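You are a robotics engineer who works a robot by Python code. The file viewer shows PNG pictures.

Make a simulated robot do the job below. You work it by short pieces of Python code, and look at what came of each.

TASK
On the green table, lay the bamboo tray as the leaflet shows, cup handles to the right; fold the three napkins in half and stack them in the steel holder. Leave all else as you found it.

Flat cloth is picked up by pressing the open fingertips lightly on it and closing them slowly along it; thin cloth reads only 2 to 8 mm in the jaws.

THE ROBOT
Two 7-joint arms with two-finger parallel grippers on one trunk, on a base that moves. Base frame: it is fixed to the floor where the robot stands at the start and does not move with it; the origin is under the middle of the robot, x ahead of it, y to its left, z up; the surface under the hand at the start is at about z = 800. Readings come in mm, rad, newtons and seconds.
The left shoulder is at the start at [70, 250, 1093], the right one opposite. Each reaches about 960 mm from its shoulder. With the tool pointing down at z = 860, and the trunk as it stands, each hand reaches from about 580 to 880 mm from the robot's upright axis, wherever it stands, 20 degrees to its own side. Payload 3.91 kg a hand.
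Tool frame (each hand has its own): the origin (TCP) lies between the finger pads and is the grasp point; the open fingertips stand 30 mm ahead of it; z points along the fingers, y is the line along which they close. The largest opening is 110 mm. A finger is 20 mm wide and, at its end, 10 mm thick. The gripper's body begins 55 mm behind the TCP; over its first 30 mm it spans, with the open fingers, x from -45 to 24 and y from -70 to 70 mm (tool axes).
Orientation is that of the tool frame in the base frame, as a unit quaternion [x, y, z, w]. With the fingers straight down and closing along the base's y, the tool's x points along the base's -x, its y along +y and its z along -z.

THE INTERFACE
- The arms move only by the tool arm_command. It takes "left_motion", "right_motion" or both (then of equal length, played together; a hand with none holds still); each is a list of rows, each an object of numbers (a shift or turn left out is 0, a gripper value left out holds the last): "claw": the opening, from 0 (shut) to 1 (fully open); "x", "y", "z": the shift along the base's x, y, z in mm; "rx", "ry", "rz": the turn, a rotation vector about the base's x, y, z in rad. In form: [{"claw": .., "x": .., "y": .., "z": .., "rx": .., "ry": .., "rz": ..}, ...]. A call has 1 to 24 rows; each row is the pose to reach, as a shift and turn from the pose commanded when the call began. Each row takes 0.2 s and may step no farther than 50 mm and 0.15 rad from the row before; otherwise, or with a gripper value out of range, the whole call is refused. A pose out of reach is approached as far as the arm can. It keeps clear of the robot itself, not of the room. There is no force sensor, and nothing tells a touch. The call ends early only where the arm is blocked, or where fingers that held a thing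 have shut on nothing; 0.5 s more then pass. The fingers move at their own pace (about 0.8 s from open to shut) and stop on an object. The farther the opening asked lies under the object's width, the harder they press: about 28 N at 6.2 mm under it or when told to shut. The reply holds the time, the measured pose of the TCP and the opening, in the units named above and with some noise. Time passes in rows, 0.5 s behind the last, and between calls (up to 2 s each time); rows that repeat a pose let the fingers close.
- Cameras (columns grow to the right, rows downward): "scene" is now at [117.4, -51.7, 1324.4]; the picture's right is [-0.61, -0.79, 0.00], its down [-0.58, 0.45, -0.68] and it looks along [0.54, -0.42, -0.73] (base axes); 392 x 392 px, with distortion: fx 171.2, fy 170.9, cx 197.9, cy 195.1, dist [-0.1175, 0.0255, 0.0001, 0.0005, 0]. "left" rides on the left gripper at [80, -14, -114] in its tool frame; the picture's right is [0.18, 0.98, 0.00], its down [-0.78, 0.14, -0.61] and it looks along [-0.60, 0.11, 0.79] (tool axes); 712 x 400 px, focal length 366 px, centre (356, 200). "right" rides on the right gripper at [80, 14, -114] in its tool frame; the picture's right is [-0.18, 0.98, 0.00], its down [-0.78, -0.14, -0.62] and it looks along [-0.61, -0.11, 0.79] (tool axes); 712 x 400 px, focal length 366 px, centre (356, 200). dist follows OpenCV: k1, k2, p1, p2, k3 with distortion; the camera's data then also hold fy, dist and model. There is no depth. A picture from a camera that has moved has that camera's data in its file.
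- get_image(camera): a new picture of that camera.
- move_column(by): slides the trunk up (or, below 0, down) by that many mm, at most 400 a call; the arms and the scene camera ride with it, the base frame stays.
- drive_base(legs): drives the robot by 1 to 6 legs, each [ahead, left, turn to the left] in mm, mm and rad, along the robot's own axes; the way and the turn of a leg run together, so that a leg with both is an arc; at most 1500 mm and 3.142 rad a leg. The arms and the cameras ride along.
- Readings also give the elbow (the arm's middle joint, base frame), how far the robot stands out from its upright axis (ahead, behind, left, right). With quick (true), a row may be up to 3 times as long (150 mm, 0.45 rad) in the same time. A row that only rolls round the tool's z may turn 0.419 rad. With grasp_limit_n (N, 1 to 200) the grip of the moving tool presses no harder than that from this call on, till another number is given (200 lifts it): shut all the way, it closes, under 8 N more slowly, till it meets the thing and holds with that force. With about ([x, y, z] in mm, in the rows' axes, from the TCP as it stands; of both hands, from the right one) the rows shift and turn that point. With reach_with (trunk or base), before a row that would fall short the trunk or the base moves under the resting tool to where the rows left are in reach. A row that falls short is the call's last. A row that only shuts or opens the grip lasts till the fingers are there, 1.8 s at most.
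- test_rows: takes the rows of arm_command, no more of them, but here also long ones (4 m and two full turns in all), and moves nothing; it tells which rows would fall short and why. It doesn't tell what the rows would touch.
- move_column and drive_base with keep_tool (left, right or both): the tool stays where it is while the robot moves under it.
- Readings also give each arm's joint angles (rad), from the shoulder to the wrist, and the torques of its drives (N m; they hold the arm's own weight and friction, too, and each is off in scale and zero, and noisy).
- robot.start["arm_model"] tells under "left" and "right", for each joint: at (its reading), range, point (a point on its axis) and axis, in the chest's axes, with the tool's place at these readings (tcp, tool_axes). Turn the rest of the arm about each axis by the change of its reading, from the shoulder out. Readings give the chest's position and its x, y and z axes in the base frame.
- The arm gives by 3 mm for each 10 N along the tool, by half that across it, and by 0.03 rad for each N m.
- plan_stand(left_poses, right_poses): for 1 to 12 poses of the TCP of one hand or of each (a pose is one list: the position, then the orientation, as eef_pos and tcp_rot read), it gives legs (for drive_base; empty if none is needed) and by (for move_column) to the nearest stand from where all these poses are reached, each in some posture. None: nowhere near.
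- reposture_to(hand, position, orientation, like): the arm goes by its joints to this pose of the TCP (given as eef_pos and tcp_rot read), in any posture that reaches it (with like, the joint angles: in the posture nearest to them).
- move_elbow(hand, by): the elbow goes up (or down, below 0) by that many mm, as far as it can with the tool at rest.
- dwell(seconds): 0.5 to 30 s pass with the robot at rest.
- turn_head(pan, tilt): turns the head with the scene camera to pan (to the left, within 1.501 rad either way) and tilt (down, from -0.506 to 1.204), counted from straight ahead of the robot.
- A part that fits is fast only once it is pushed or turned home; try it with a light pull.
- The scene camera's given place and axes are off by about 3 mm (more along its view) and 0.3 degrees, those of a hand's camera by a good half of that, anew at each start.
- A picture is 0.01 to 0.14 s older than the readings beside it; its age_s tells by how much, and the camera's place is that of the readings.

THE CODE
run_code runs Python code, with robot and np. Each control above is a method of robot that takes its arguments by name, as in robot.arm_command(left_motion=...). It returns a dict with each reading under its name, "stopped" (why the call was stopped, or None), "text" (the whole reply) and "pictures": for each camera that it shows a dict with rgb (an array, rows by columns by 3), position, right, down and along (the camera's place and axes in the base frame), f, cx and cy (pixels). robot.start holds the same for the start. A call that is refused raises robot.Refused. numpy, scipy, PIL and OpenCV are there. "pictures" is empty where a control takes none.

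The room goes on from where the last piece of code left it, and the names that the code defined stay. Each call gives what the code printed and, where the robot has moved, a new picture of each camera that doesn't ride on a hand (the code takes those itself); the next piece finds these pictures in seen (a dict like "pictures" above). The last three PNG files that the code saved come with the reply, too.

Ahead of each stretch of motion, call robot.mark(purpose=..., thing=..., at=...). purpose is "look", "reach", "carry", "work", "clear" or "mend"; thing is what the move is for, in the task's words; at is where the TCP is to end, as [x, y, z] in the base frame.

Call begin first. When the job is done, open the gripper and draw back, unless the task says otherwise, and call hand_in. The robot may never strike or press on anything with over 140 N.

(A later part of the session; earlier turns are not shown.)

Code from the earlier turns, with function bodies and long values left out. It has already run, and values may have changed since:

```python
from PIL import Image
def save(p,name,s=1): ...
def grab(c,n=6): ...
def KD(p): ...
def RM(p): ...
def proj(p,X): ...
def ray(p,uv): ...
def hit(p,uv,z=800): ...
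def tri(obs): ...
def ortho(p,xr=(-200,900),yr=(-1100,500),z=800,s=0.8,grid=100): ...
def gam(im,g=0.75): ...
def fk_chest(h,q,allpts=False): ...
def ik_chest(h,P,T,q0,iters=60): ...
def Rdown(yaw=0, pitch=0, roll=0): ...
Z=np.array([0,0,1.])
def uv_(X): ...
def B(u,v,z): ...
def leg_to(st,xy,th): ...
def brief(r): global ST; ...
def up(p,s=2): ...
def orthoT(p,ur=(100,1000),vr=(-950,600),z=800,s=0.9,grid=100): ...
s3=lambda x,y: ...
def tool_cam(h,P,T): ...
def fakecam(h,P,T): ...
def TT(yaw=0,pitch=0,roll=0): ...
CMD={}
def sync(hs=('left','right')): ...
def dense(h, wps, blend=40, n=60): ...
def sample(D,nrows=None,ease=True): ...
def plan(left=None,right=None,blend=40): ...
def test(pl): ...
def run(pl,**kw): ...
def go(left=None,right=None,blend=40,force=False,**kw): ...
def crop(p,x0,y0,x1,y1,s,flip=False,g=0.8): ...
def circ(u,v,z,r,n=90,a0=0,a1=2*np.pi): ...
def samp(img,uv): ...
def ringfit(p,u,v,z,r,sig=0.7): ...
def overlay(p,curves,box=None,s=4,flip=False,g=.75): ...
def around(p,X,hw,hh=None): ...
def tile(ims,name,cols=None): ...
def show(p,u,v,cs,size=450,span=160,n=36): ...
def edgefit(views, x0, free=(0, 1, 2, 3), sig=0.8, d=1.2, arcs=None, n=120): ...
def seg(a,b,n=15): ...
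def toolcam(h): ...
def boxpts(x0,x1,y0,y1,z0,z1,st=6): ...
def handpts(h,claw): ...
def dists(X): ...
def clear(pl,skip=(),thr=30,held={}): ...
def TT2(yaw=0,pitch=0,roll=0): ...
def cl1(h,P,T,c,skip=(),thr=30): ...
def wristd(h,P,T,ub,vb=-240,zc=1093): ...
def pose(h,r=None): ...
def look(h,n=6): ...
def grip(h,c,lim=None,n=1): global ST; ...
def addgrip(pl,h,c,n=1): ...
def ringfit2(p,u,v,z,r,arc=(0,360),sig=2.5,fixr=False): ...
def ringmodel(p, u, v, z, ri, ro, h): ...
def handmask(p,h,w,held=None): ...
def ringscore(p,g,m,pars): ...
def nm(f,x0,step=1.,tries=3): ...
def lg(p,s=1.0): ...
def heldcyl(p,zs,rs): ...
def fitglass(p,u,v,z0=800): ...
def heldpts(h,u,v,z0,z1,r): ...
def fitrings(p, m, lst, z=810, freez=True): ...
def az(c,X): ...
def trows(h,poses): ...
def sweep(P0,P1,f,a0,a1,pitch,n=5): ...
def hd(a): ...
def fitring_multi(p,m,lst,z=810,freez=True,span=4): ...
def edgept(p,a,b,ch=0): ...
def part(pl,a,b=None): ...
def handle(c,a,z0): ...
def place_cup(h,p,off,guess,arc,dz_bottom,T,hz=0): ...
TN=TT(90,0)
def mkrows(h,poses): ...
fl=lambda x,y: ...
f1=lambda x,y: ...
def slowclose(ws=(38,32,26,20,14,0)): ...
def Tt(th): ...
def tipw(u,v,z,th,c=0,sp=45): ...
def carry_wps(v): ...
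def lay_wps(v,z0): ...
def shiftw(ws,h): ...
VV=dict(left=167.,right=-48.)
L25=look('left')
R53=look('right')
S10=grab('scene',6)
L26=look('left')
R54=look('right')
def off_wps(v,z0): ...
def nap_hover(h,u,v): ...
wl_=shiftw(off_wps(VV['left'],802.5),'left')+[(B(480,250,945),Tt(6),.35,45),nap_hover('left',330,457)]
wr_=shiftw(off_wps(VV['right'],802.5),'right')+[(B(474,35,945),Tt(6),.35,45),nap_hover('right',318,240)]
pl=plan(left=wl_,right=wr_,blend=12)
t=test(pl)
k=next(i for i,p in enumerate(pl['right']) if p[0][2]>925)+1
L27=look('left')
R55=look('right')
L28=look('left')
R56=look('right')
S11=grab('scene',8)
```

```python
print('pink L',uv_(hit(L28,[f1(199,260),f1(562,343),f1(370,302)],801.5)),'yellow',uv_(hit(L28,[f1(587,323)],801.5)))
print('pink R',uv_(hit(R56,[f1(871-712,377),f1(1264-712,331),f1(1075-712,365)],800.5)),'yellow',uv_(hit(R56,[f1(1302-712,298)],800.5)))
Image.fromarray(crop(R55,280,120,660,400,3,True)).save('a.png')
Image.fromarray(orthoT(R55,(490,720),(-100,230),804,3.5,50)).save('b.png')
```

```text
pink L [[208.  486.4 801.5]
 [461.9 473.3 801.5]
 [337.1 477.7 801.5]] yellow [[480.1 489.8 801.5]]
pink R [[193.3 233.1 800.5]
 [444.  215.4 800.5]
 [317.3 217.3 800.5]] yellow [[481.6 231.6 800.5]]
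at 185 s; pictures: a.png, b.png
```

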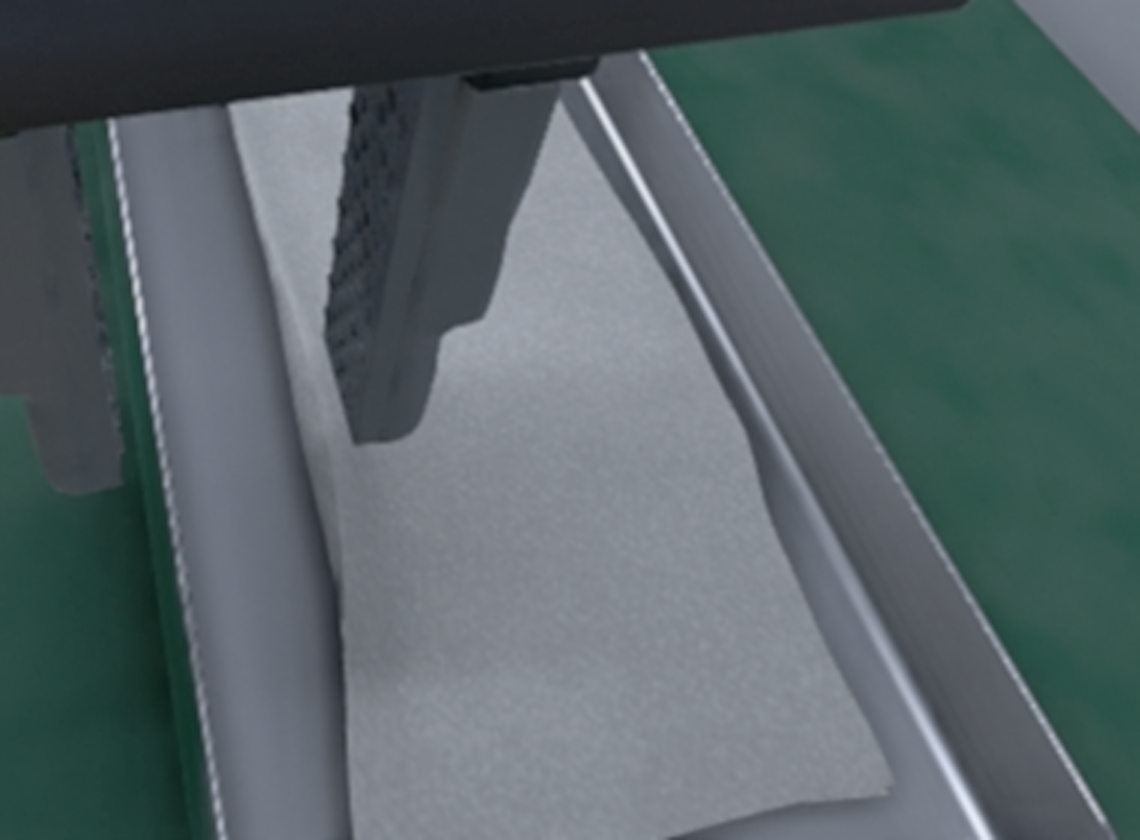

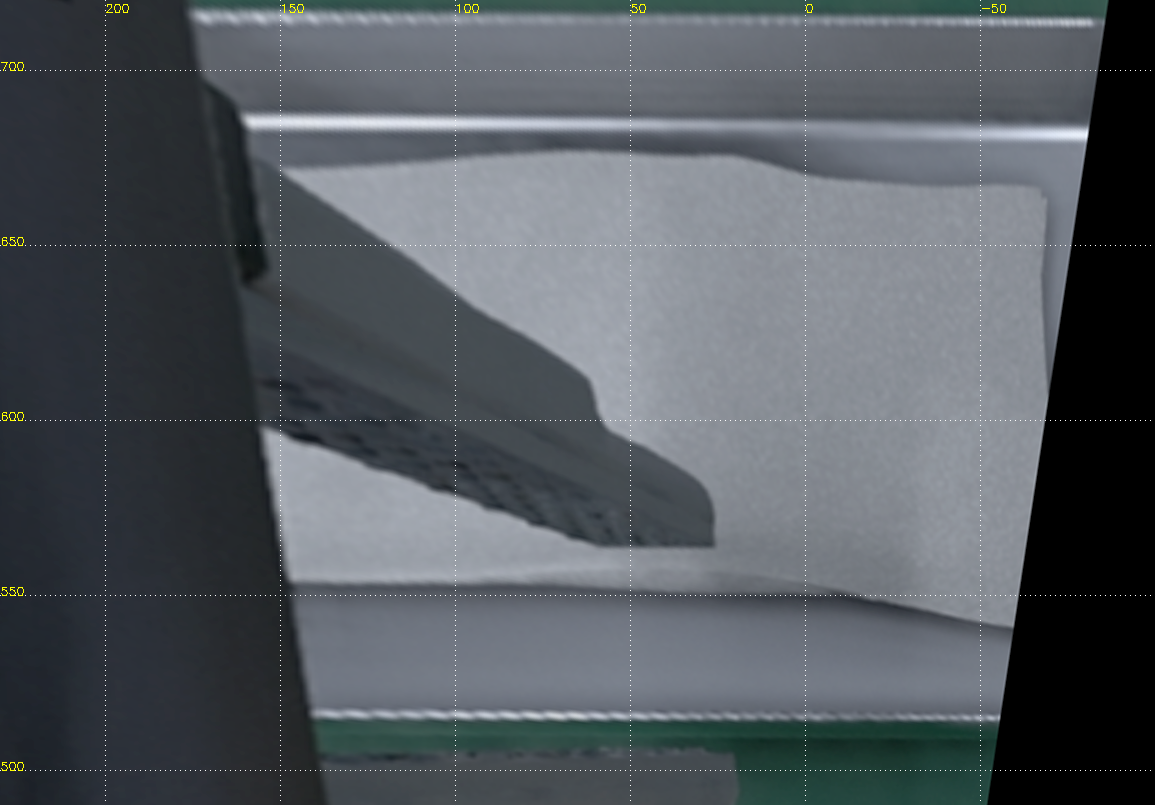

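```python
def press(PLn,PRn,T,name):
    sync()
    robot.mark(purpose='reach',thing=name,at=(PRn+828.5*Z).tolist())
    pl=plan(left=[(PLn+845*Z,T,.41,40),(PLn+828.3*Z,T,.41,8)],right=[(PRn+845*Z,T,.41,40),(PRn+828.3*Z,T,.41,8)],blend=4)
    clear(pl,thr=20);t=test(pl);print(t);assert 'every row' in t
    r=run(pl)
    return [r[h+'_eef_pos'][2]-CMD[h][0][2] for h in('left','right')]
TPk=TT(87.3,0)
e=press(B(334.5,453.5,0),B(320,242.5,0),TPk,'pink napkin');print(e)
L29=look('left');R57=look('right');tile([up(L29,1),up(R57,1)],'a.png')
```

```text
left 6 rows; {'fing-table': (-2, 5)}
right 6 rows; {'fing-table': (-2, 5)}
hands apart 62
every row is in reach
t 186.2 stopped None base [64.6, 173.2, -0.33] chest z 1359.4
  left uvz [333.9 452.6 830.8] w 44.6 q [0.984, 0.984, -1.981, 2.087, -2.412, 1.04, -0.201] elb [ 270.4  757.6 1222.2]
  right uvz [320.2 242.4 830.1] w 44.6 q [1.04, 0.11, -2.023, 1.775, 0.915, -1.251, 0.363] elb [ 414.4  -92.1 1149.9]
  err left [-0.6 -0.9  2.5] 0.007 rows 6
  err right [ 0.2 -0.1  1.8] 0.009 rows 6
[np.float64(2.5), np.float64(1.8000000000000682)]
at 186 s; pictures: scene, a.png
```

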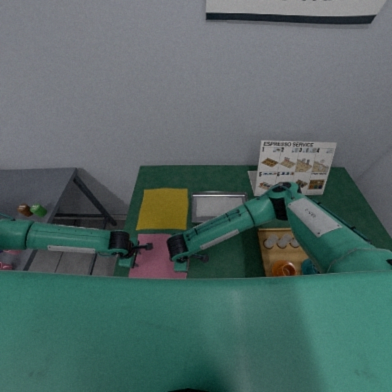

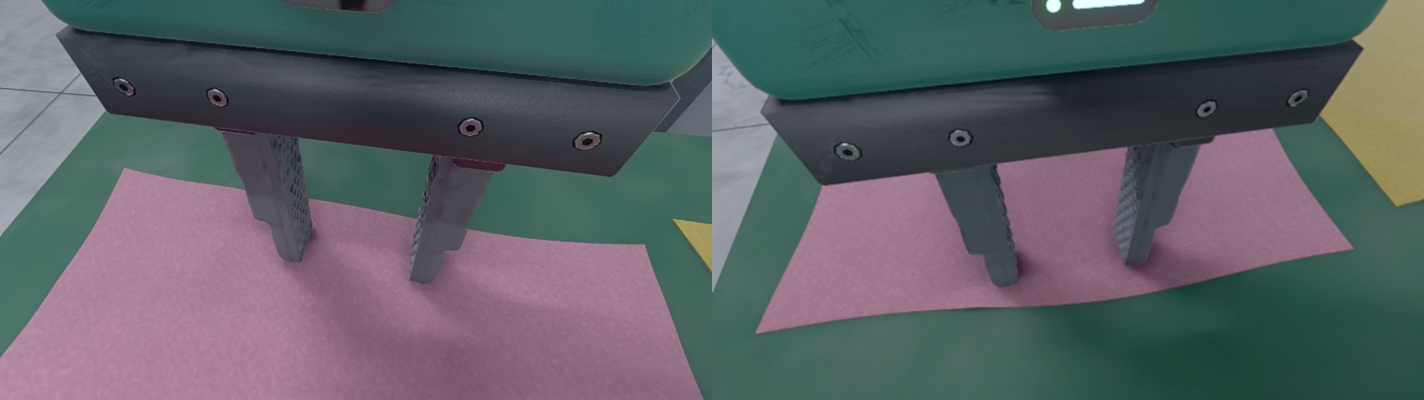

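```python
robot.mark(purpose='work',thing='pink napkin',at=CMD['right'][0].tolist())
r=slowclose((37,29,21,13,0))
L30=look('left');R58=look('right');tile([up(L30,1),up(R58,1)],'a.png')
```

```text
clock: 188.2
left_eef_pos: [461.4, 321.8, 831.1]
left_tcp_rot: [-0.561, 0.828, -0.002, -0.001]
left_gripper_width: 21.1
left_joint angles: [0.984, 0.986, -1.979, 2.089, -2.409, 1.04, -0.202]
left_joint torques: [9.88, 5.79, 4.22, 6.44, -0.02, -0.13, 0.26]
left_elbow: [498.9, 632.1, 1222.0]
right_eef_pos: [381.0, 127.5, 830.4]
right_tcp_rot: [-0.566, 0.825, 0.001, 0.0]
right_gripper_width: 20.9
right_joint angles: [1.038, 0.113, -2.021, 1.782, 0.909, -1.251, 0.37]
right_joint torques: [14.36, -3.39, 9.43, 6.88, -0.3, 0.19, 0.02]
right_elbow: [362.1, -220.9, 1149.2]
left joints allow a turn about the tool's z of: [3.142, -4.189]
right joints allow a turn about the tool's z of: [3.84, -3.665]
trunk travel left (down, up): [-794.0, 146.0]
robot x, y, heading: [64.6, 173.3, -0.33]
stands out: [500.0, 290.0, 650.0, 350.0]
chest position: [69.5, 175.0, 1358.8]
chest axes: [[0.9459, -0.3245, -0.0031], [0.3245, 0.9459, -0.0015], [0.0034, 0.0004, 1.0]]
head pan, tilt: [-0.002, 0.948]
stopped in row 3 (left hand): the held thing left the tool; the commanded pose is now the measured one
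t 188.2 stopped stopped in row 3 (left hand): the held thing left the tool; the commanded pose is now the measured one base [64.6, 173.3, -0.33] chest z 1358.8
  left uvz [333.9 452.7 831.1] w 21.1 q [0.984, 0.986, -1.979, 2.089, -2.409, 1.04, -0.202] elb [ 269.9  758.7 1222. ]
  right uvz [320.  242.9 830.4] w 20.9 q [1.038, 0.113, -2.021, 1.782, 0.909, -1.251, 0.37] elb [ 413.8  -93.1 1149.2]
at 188 s; pictures: scene, a.png
```

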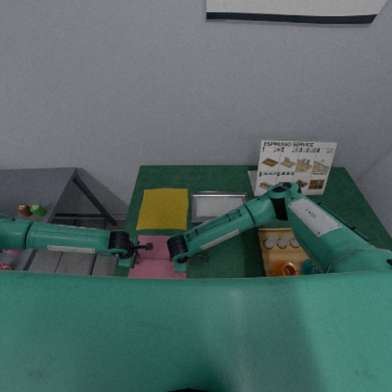

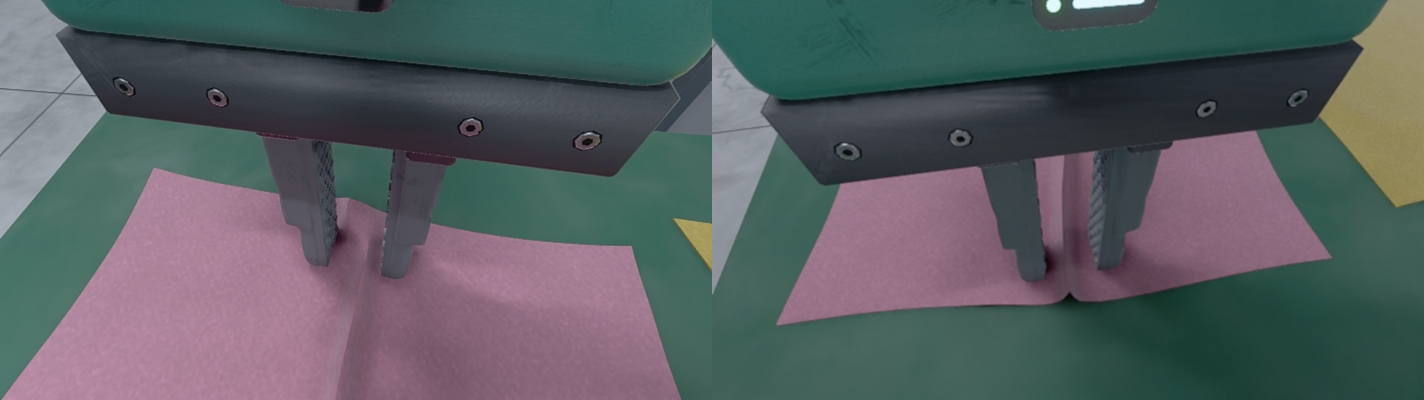

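```python
print('before L',uv_(hit(L29,[f1(124,168),f1(644,245)],802.3)),'R',uv_(hit(R57,[f1(756-712,333),f1(1354-712,249)],800.5)))
print('after L',uv_(hit(L30,[f1(155,168),f1(632,246)],802.3)),'R',uv_(hit(R58,[f1(776-712,325),f1(1331-712,258)],800.5)))
tile([crop(L30,250,150,470,400,3,True),crop(R58,250,120,470,370,3,True)],'a.png')
```

```text
before L [[207.6 487.  802.3]
 [461.3 473.  802.3]] R [[193.4 233.3 800.5]
 [444.6 215.6 800.5]]
after L [[223.3 489.4 802.3]
 [455.6 471.5 802.3]] R [[199.8 236.  800.5]
 [431.5 214.2 800.5]]
at 188 s; pictures: a.png
```

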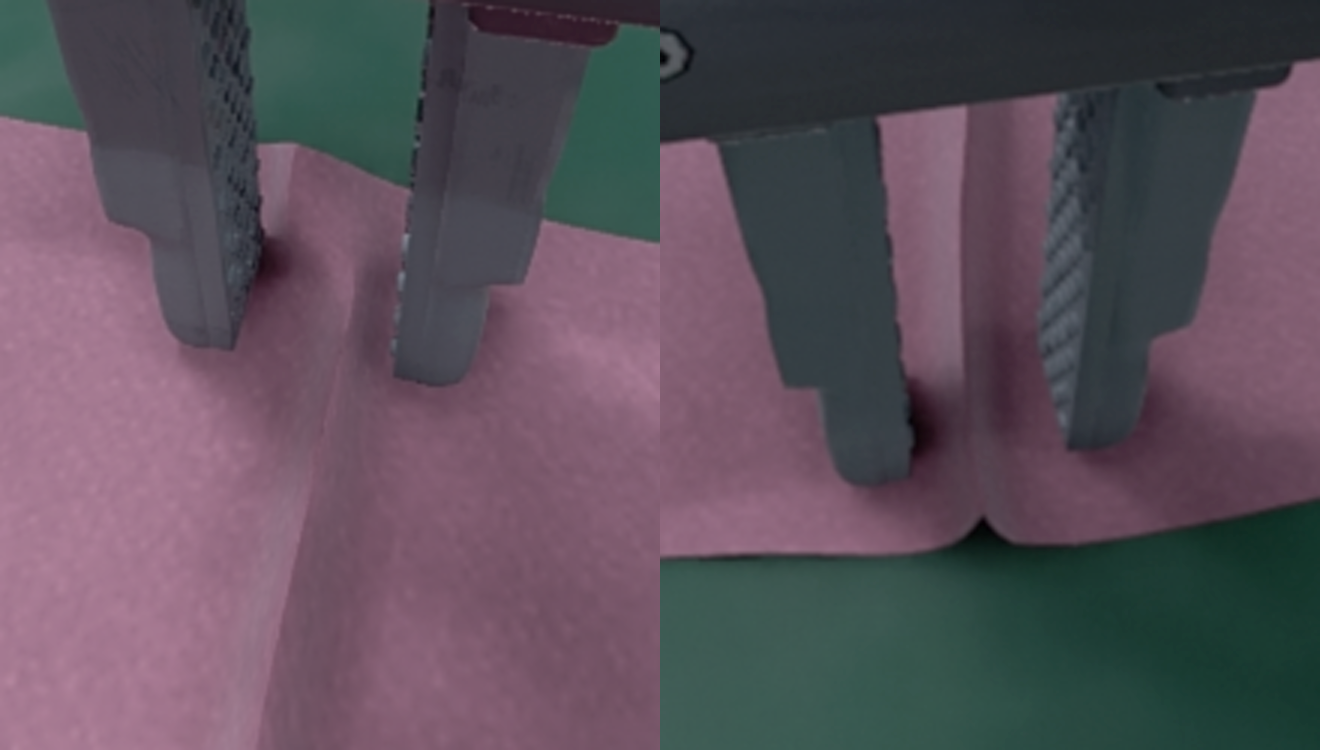

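```python
sync();CMD['left'][2]=CMD['right'][2]=21/110
robot.mark(purpose='mend',thing='pink napkin',at=(CMD['right'][0]+B(-2.5,0,-1.5)).tolist())
d=dict(left=B(3.5,0,0),right=B(-2.5,0,0))
pl={h:[(CMD[h][0]+d[h]*.3+1.2*Z,CMD[h][1],21/110),(CMD[h][0]+d[h]+1.0*Z,CMD[h][1],21/110),(CMD[h][0]+d[h]-1.8*Z,CMD[h][1],21/110)] for h in d}
run(pl)
r=slowclose((14,0))
L31=look('left');R59=look('right');tile([up(L31,1),up(R59,1)],'a.png')
```

```text
t 189.2 stopped None base [64.6, 173.3, -0.33] chest z 1359.3
  left uvz [337.6 453.3 831. ] w 21.1 q [0.986, 0.983, -1.976, 2.08, -2.4, 1.038, -0.211] elb [ 271.3  758.1 1222. ]
  right uvz [317.4 242.7 830.3] w 20.9 q [1.035, 0.112, -2.023, 1.782, 0.904, -1.255, 0.374] elb [ 413.3  -92.4 1148.1]
  err left [0.2 0.5 1.7] 0.003 rows 3
  err right [-0.1 -0.2  1.7] 0.002 rows 3
t 194.8 stopped None base [64.6, 173.3, -0.33] chest z 1359.1
  left uvz [337.8 452.9 830.9] w 2.3 q [0.988, 0.981, -1.976, 2.08, -2.4, 1.042, -0.208] elb [ 271.7  757.  1222.1]
  right uvz [316.9 242.9 830.3] w 2.3 q [1.035, 0.11, -2.023, 1.78, 0.908, -1.258, 0.374] elb [ 413.   -91.4 1148. ]
  err left [0.5 0.2 1.6] 0.004 rows 2
  err right [-0.6  0.   1.7] 0.008 rows 2
at 195 s; pictures: scene, a.png
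```

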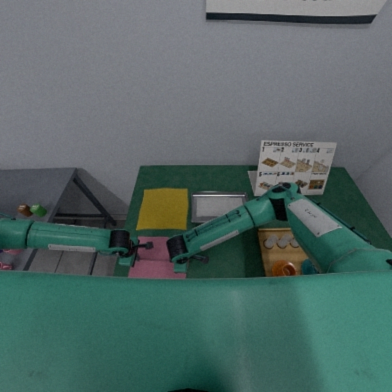

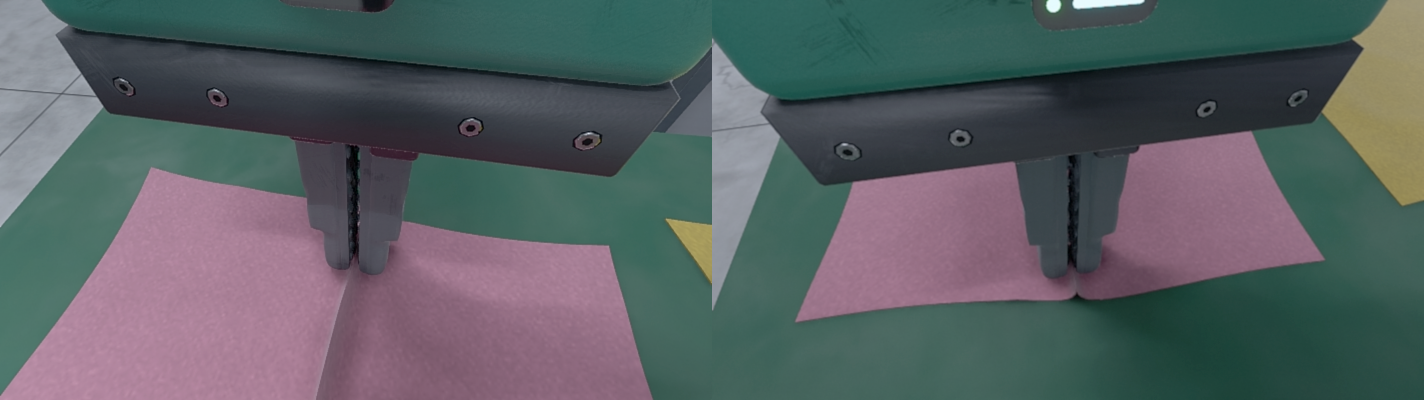

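```python
print('L',uv_(hit(L31,[f1(151,168),f1(609,246)],802.3)),'R',uv_(hit(R59,[f1(795-712,322),f1(1324-712,261)],800.5)))
def carry_nap(name,z0,vl,vr,via):
    P0={h:CMD[h][0].copy() for h in('left','right')};T0={h:CMD[h][1].copy() for h in P0}
    VV=dict(left=vl,right=vr);w={}
    for h in P0:
        w[h]=[(P0[h]+135*Z,T0[h],0,22)]+shiftw([tipw(via[0],VV[h]+via[1],974,via[2],0,35),tipw(655,VV[h]+via[3],968,22,0,30),tipw(674,VV[h],948,26,0,20),tipw(675,VV[h],z0+123.5,26,0,12)],h)
    D={h:dense(h,w[h],25) for h in w}
    # common timing, so that the hands keep their distance
    c=np.r_[0,np.cumsum(np.maximum(np.diff(D['left'][3]),np.diff(D['right'][3])))];n=int(np.ceil(c[-1]+1))
    pl={h:sample(D[h][:3]+(c,),n) for h in D}
    print('gap',np.round([np.linalg.norm(a[0]-b[0]) for a,b in zip(pl['left'],pl['right'])],1))
    return pl
pl=carry_nap('pink napkin',806,168.,-44.5,(440,190,5,25))
clear(pl,thr=30);t=test(pl);print(t);assert 'every row' in t
robot.mark(purpose='carry',thing='pink napkin',at=pl['right'][-1][0].tolist())
run(pl)
L32=look('left');R60=look('right');S12=grab('scene',6);tile([up(L32),up(R60)],'a.png',1)
Image.fromarray(crop(S12,160,160,290,250,9)).save('b.png')
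```

```text
L [[225.2 489.1 802.3]
 [449.3 470.7 802.3]] R [[204.2 235.3 800.5]
 [424.7 213.5 800.5]]
gap [210.8 210.8 210.8 210.8 210.8 210.7 210.7 211.2 211.6 212.1 212.7 212.6 212.6 212.6 212.6 212.6 212.6 212.6 212.6 212.6 212.6 212.6 212.6 212.6]
left 24 rows; {'fing-table': (5, 0)}
right 24 rows; {'fing-table': (4, 0)}
hands apart 61
every row is in reach
t 200.8 stopped None base [64.6, 173.3, -0.33] chest z 1359.2
  left uvz [663.1 167.4 957. ] w 2.3 q [1.265, 0.218, -1.749, 1.421, -2.313, 1.189, -0.143] elb [ 452.1  501.3 1237. ]
  right uvz [657.4 -45.  956.1] w 2.3 q [1.367, 0.728, -1.895, 1.674, 0.869, -0.942, -0.305] elb [ 376.6 -317.  1290.1]
  err left [ 0.3 -0.6  0.5] 0.0 rows 24
  err right [ 0.6 -0.5 -0.4] 0.002 rows 24
at 201 s; pictures: scene, a.png, b.png
```

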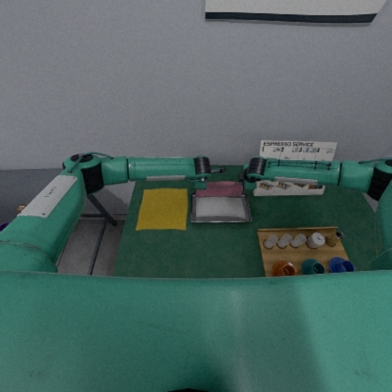

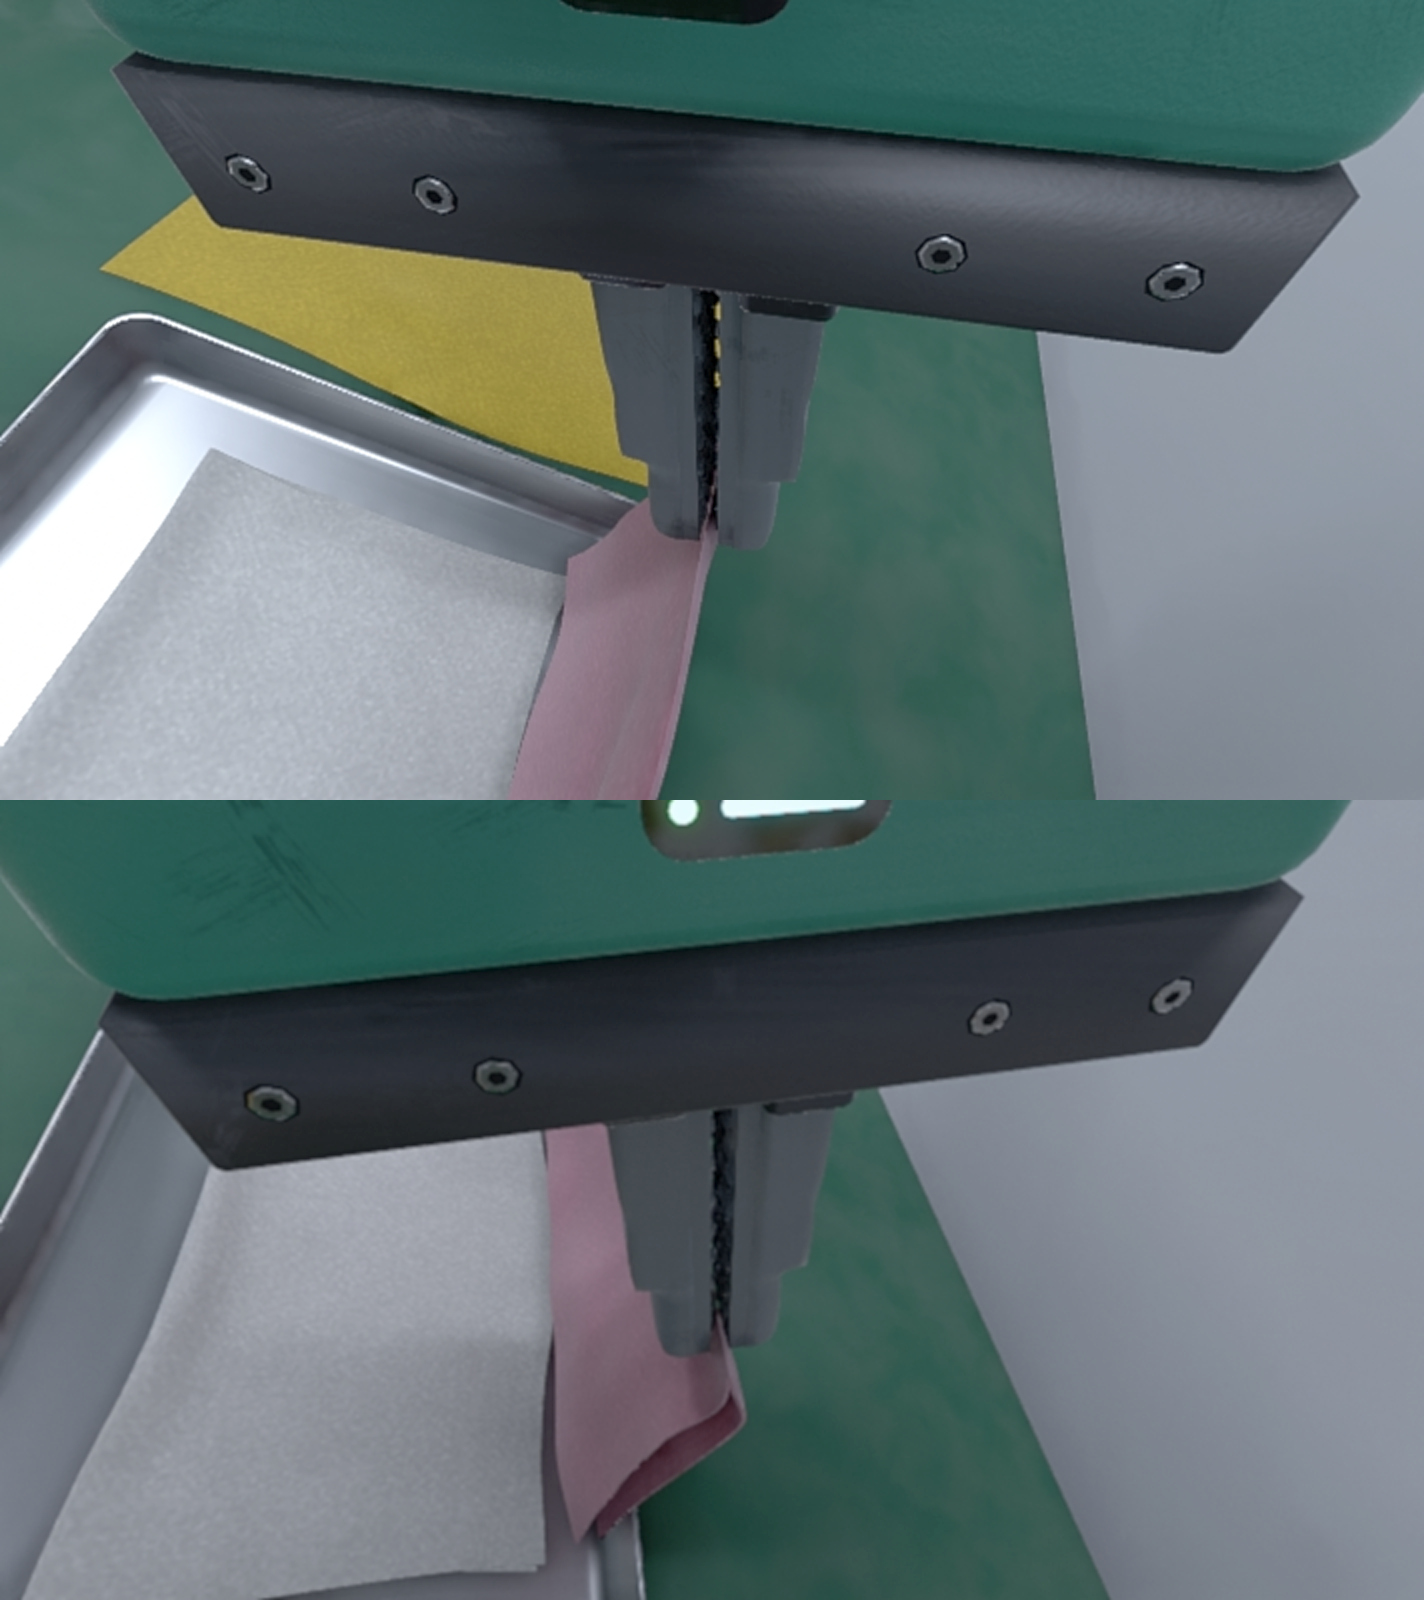

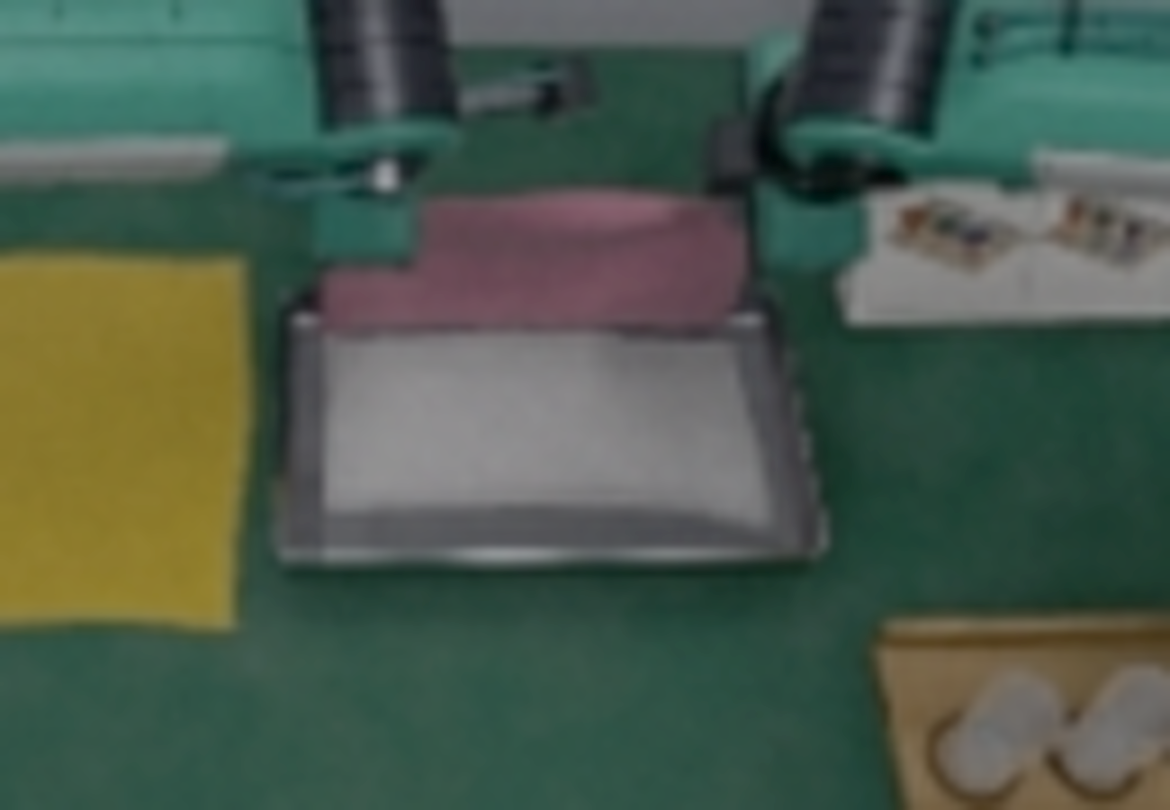

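```python
print(uv_(R55['position']),uv_(R60['position']),uv_(L32['position']))
tile([orthoT(R60,(500,700),(-100,120),804,3,25),orthoT(L32,(500,700),(60,230),804,3,25),orthoT(S12,(500,700),(-100,230),804,3,25)],'a.png',2)
```

```text
[[ 466.1  -94.1 1037.8]] [[ 593.7 -125.8 1051.7]] [[ 626.3   88.2 1064.1]]
at 201 s; pictures: a.png
```

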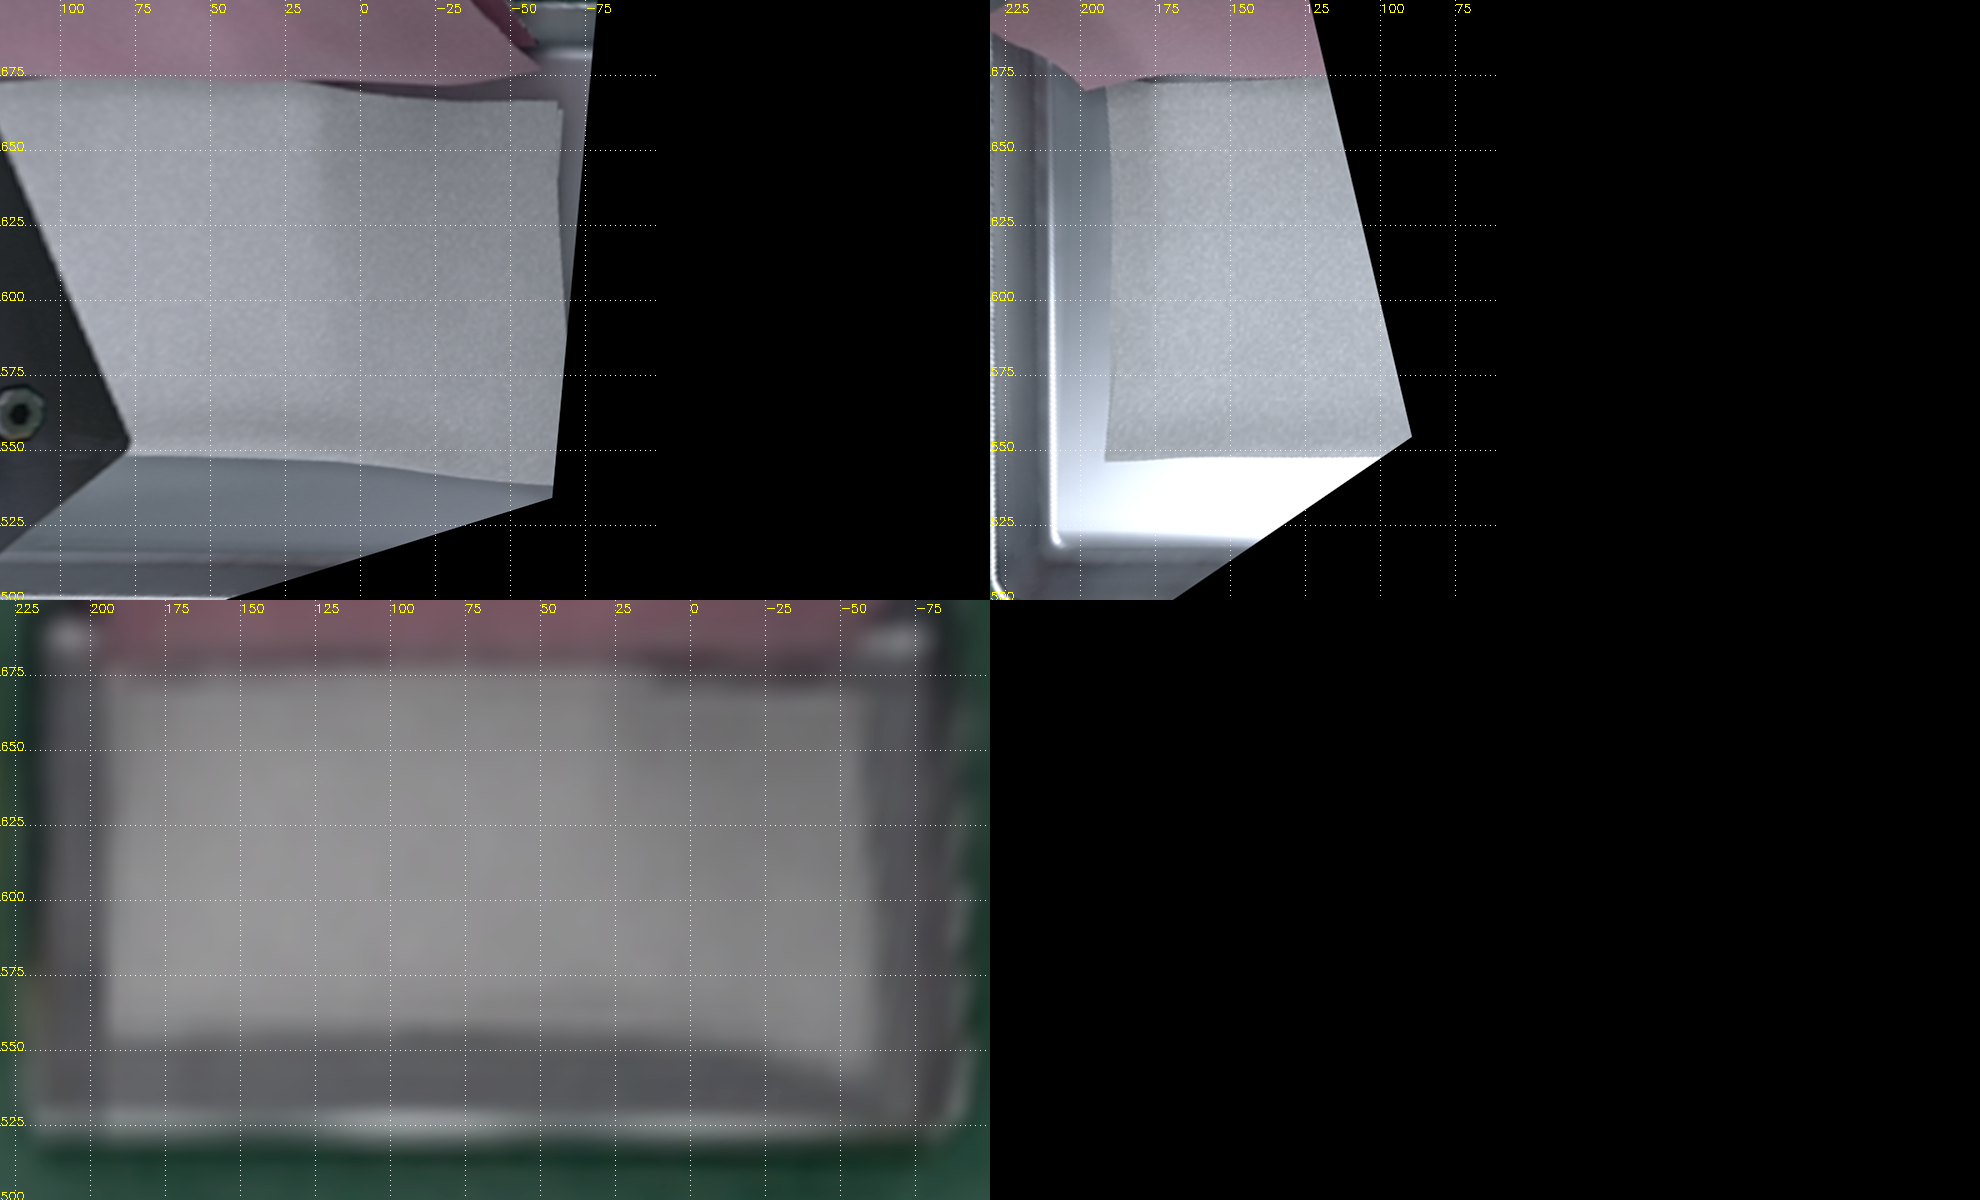

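```python
sync()
VV=dict(left=167.5,right=-46.)
def lay2(v,z0,ue=552): return [tipw(679,v,z0+118,26,0,6),tipw(663,v,z0+104,26,0,10),tipw(602,v,z0+45,28,0,13),tipw(571,v,z0+17,28,0,11),tipw(ue+6,v,z0+10,28,0,8),tipw(ue,v,z0+9.5,28,0,6)]
def off2(v,z0,ue=552): return [tipw(ue-3,v,z0+19,24,.13,8),tipw(ue-8,v,z0+42,18,.16,15),tipw(ue-10,v,z0+90,10,.25,30)]
pl=plan(**{h:shiftw(lay2(VV[h],806),h) for h in VV},blend=10)
plx=plan(left=shiftw(lay2(VV['left'],806)+[tipw(552,VV['left'],816.5,28,.13)]+off2(VV['left'],806),'left'),blend=5);clear(plx,thr=15)
t=test(pl);print(t);assert 'every row' in t
robot.mark(purpose='carry',thing='pink napkin',at=pl['right'][-1][0].tolist())
run(pl)
L33=look('left');R61=look('right');tile([up(L33),up(R61)],'a.png',1)
```

```text
left 23 rows; {'fing-table': (8, 17), 'fing-hfloor': (6, 17), 'fing-hnear': (6, 17)}
hands apart 63
every row is in reach
t 205.1 stopped None base [64.6, 173.3, -0.33] chest z 1358.9
  left uvz [539.5 166.9 841.4] w 2.3 q [1.052, 0.227, -1.88, 1.566, -2.641, 1.22, 0.15] elb [ 415.8  506.1 1159. ]
  right uvz [532.4 -46.5 841.7] w 2.3 q [1.087, 0.787, -1.939, 1.82, 0.396, -0.946, 0.028] elb [ 331.1 -335.7 1215.8]
  err left [ 0.6 -0.6 -0.6] 0.005 rows 18
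  err right [-0.5 -0.5 -0.3] 0.003 rows 18
at 205 s; pictures: scene, a.png
```

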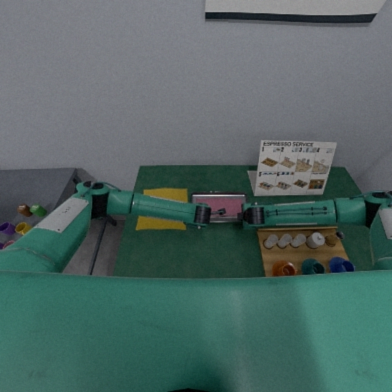

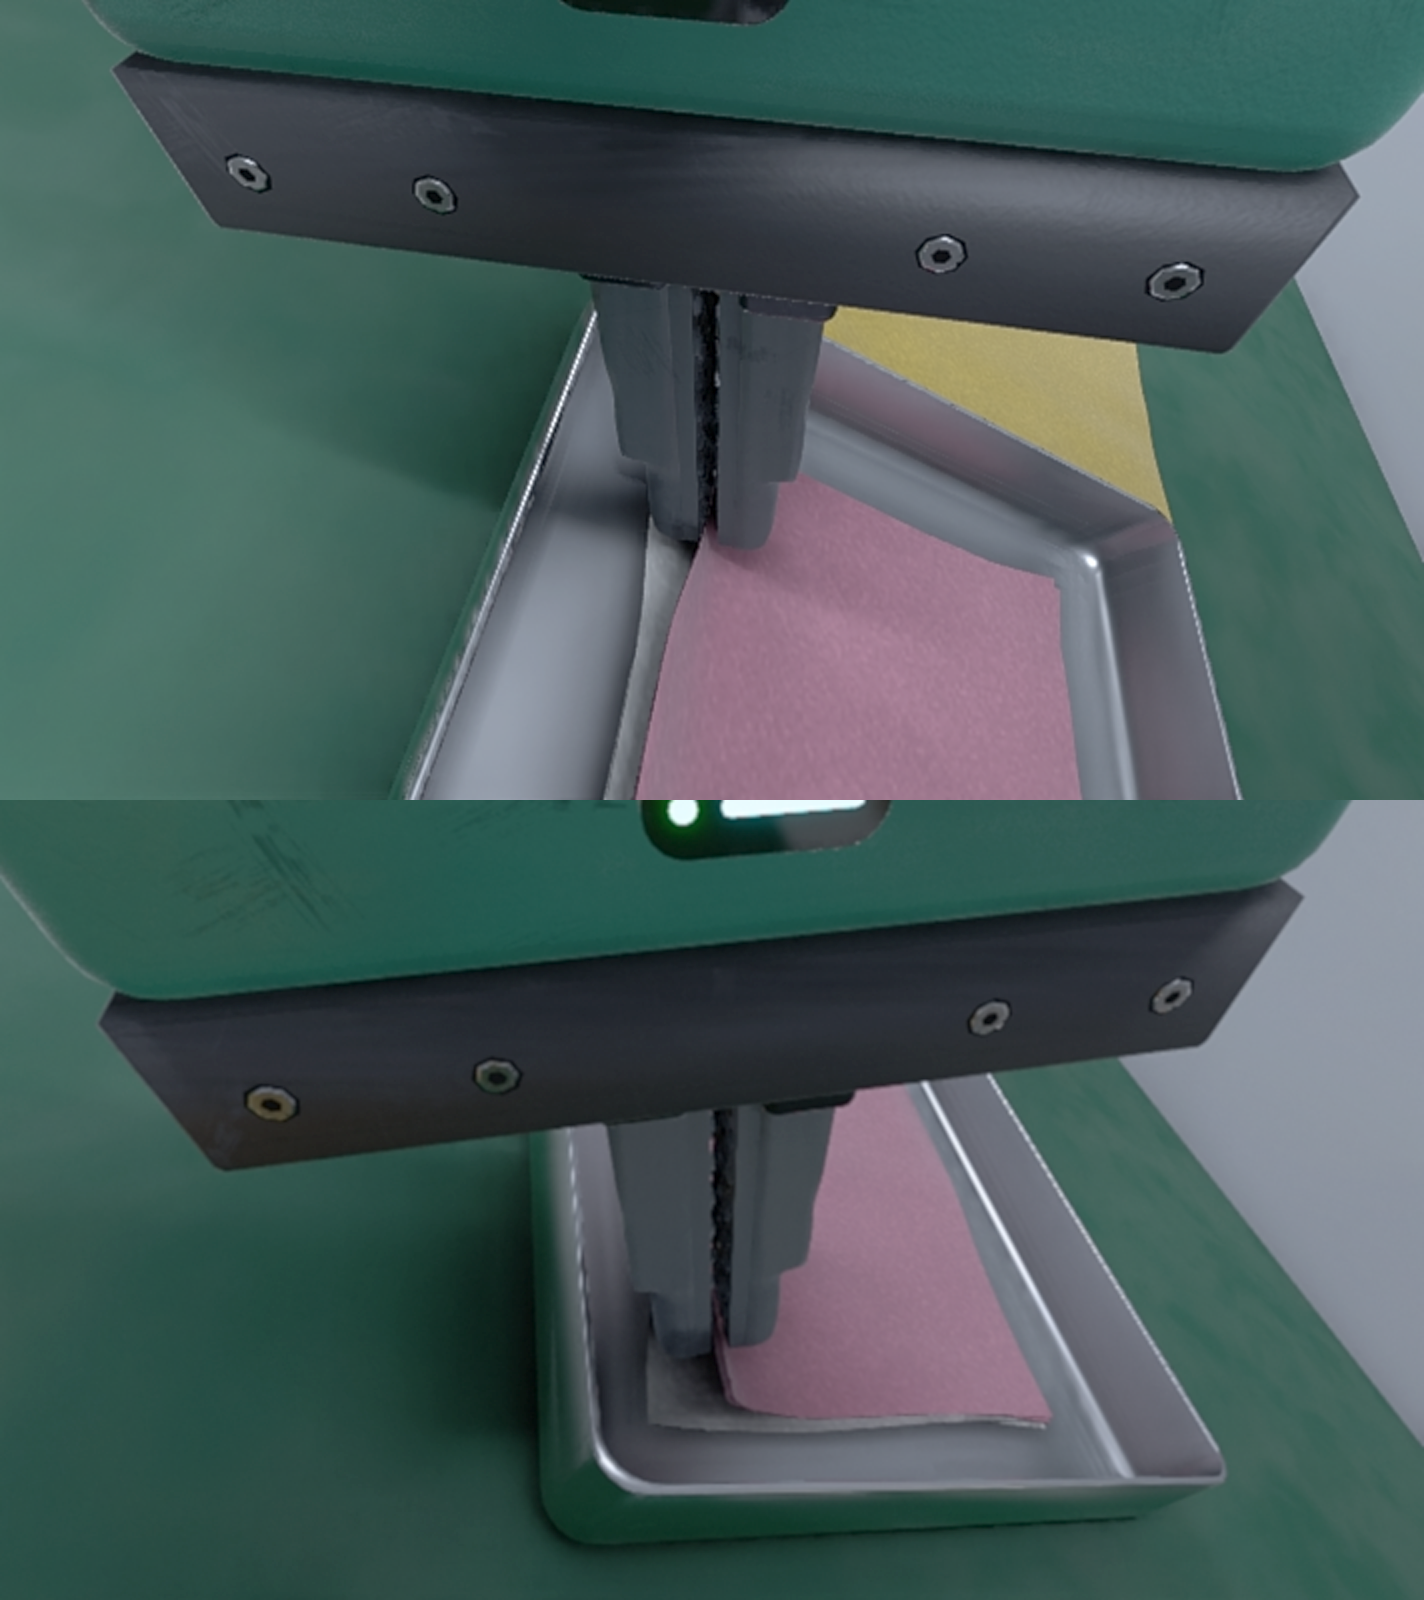

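```python
robot.mark(purpose='clear',thing='pink napkin',at=(CMD['right'][0]+B(-10,0,80)).tolist())
run({h:[(CMD[h][0]+1*Z,CMD[h][1],.13)] for h in VV})
wl_=shiftw(off2(VV['left'],806),'left')+[(B(560,260,945),Tt(4),.35,45),nap_hover('left',607,466)]
wr_=shiftw(off2(VV['right'],806),'right')+[(B(555,45,945),Tt(4),.35,45),nap_hover('right',607,250)]
pl=plan(left=wl_,right=wr_,blend=12);clear(pl,thr=15);t=test(pl);print(t);assert 'every row' in t
k=next(i for i,p in enumerate(pl['right']) if p[0][2]>915)+1
run(part(pl,0,k))
L34=look('left');R62=look('right')
robot.mark(purpose='reach',thing='yellow napkin',at=B(607,250,930).tolist())
run(part(pl,k))
L35=look('left');R63=look('right');S13=grab('scene',8)
tile([up(L34,1),up(R62,1),up(L35,1),up(R63,1)],'a.png',2)
Image.fromarray(crop(R62,250,120,630,400,3,True)).save('b.png')
Image.fromarray(orthoT(R62,(490,720),(-100,230),806,3.5,50)).save('o.png')
```

```text
t 205.8 stopped None base [64.6, 173.3, -0.33] chest z 1358.9
  left uvz [538.9 167.2 842.6] w 14.2 q [1.054, 0.229, -1.878, 1.569, -2.637, 1.222, 0.15] elb [ 416.5  506.4 1159. ]
  right uvz [532.3 -46.  842.9] w 14.2 q [1.086, 0.791, -1.937, 1.826, 0.386, -0.949, 0.035] elb [ 330.  -335.9 1215.1]
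  err left [ 0.  -0.3 -0.4] 0.007 rows 1
  err right [-0.6  0.  -0.1] 0.007 rows 1
left 13 rows; {'fing-table': (10, 0), 'fing-hfloor': (8, 0), 'fing-hnear': (7, 0)}
right 13 rows; {'fing-table': (10, 0), 'fing-hfloor': (8, 0), 'fing-hnear': (2, 0)}
hands apart 64
every row is in reach
t 207.3 stopped None base [64.6, 173.3, -0.33] chest z 1359.3
  left uvz [537.7 167.7 918. ] w 26.3 q [1.182, 0.264, -1.761, 1.625, -2.176, 1.3, -0.065] elb [ 437.5  519.6 1208.1]
  right uvz [531.3 -45.5 918. ] w 26.3 q [1.314, 0.808, -1.944, 1.88, 0.984, -1.047, -0.279] elb [ 351.9 -341.1 1278.9]
  err left [ 0.1 -0.4 -0.5] 0.003 rows 5
  err right [-0.3  0.  -0.2] 0.005 rows 5
t 210.1 stopped None base [64.6, 173.3, -0.33] chest z 1358.6
  left uvz [607.6 466.3 928.8] w 43.6 q [1.234, 0.791, -1.7, 1.553, -1.82, 1.201, -0.742] elb [ 355.7  705.3 1258.9]
  right uvz [606.7 249.8 930.2] w 44.5 q [1.293, 0.061, -1.805, 1.21, 1.381, -1.243, -0.361] elb [ 458.1  -71.2 1244.8]
  err left [ 0.6  0.3 -1.2] 0.003 rows 8
  err right [-0.3 -0.2  0.2] 0.004 rows 8
at 210 s; pictures: scene, a.png, b.png, o.png
```

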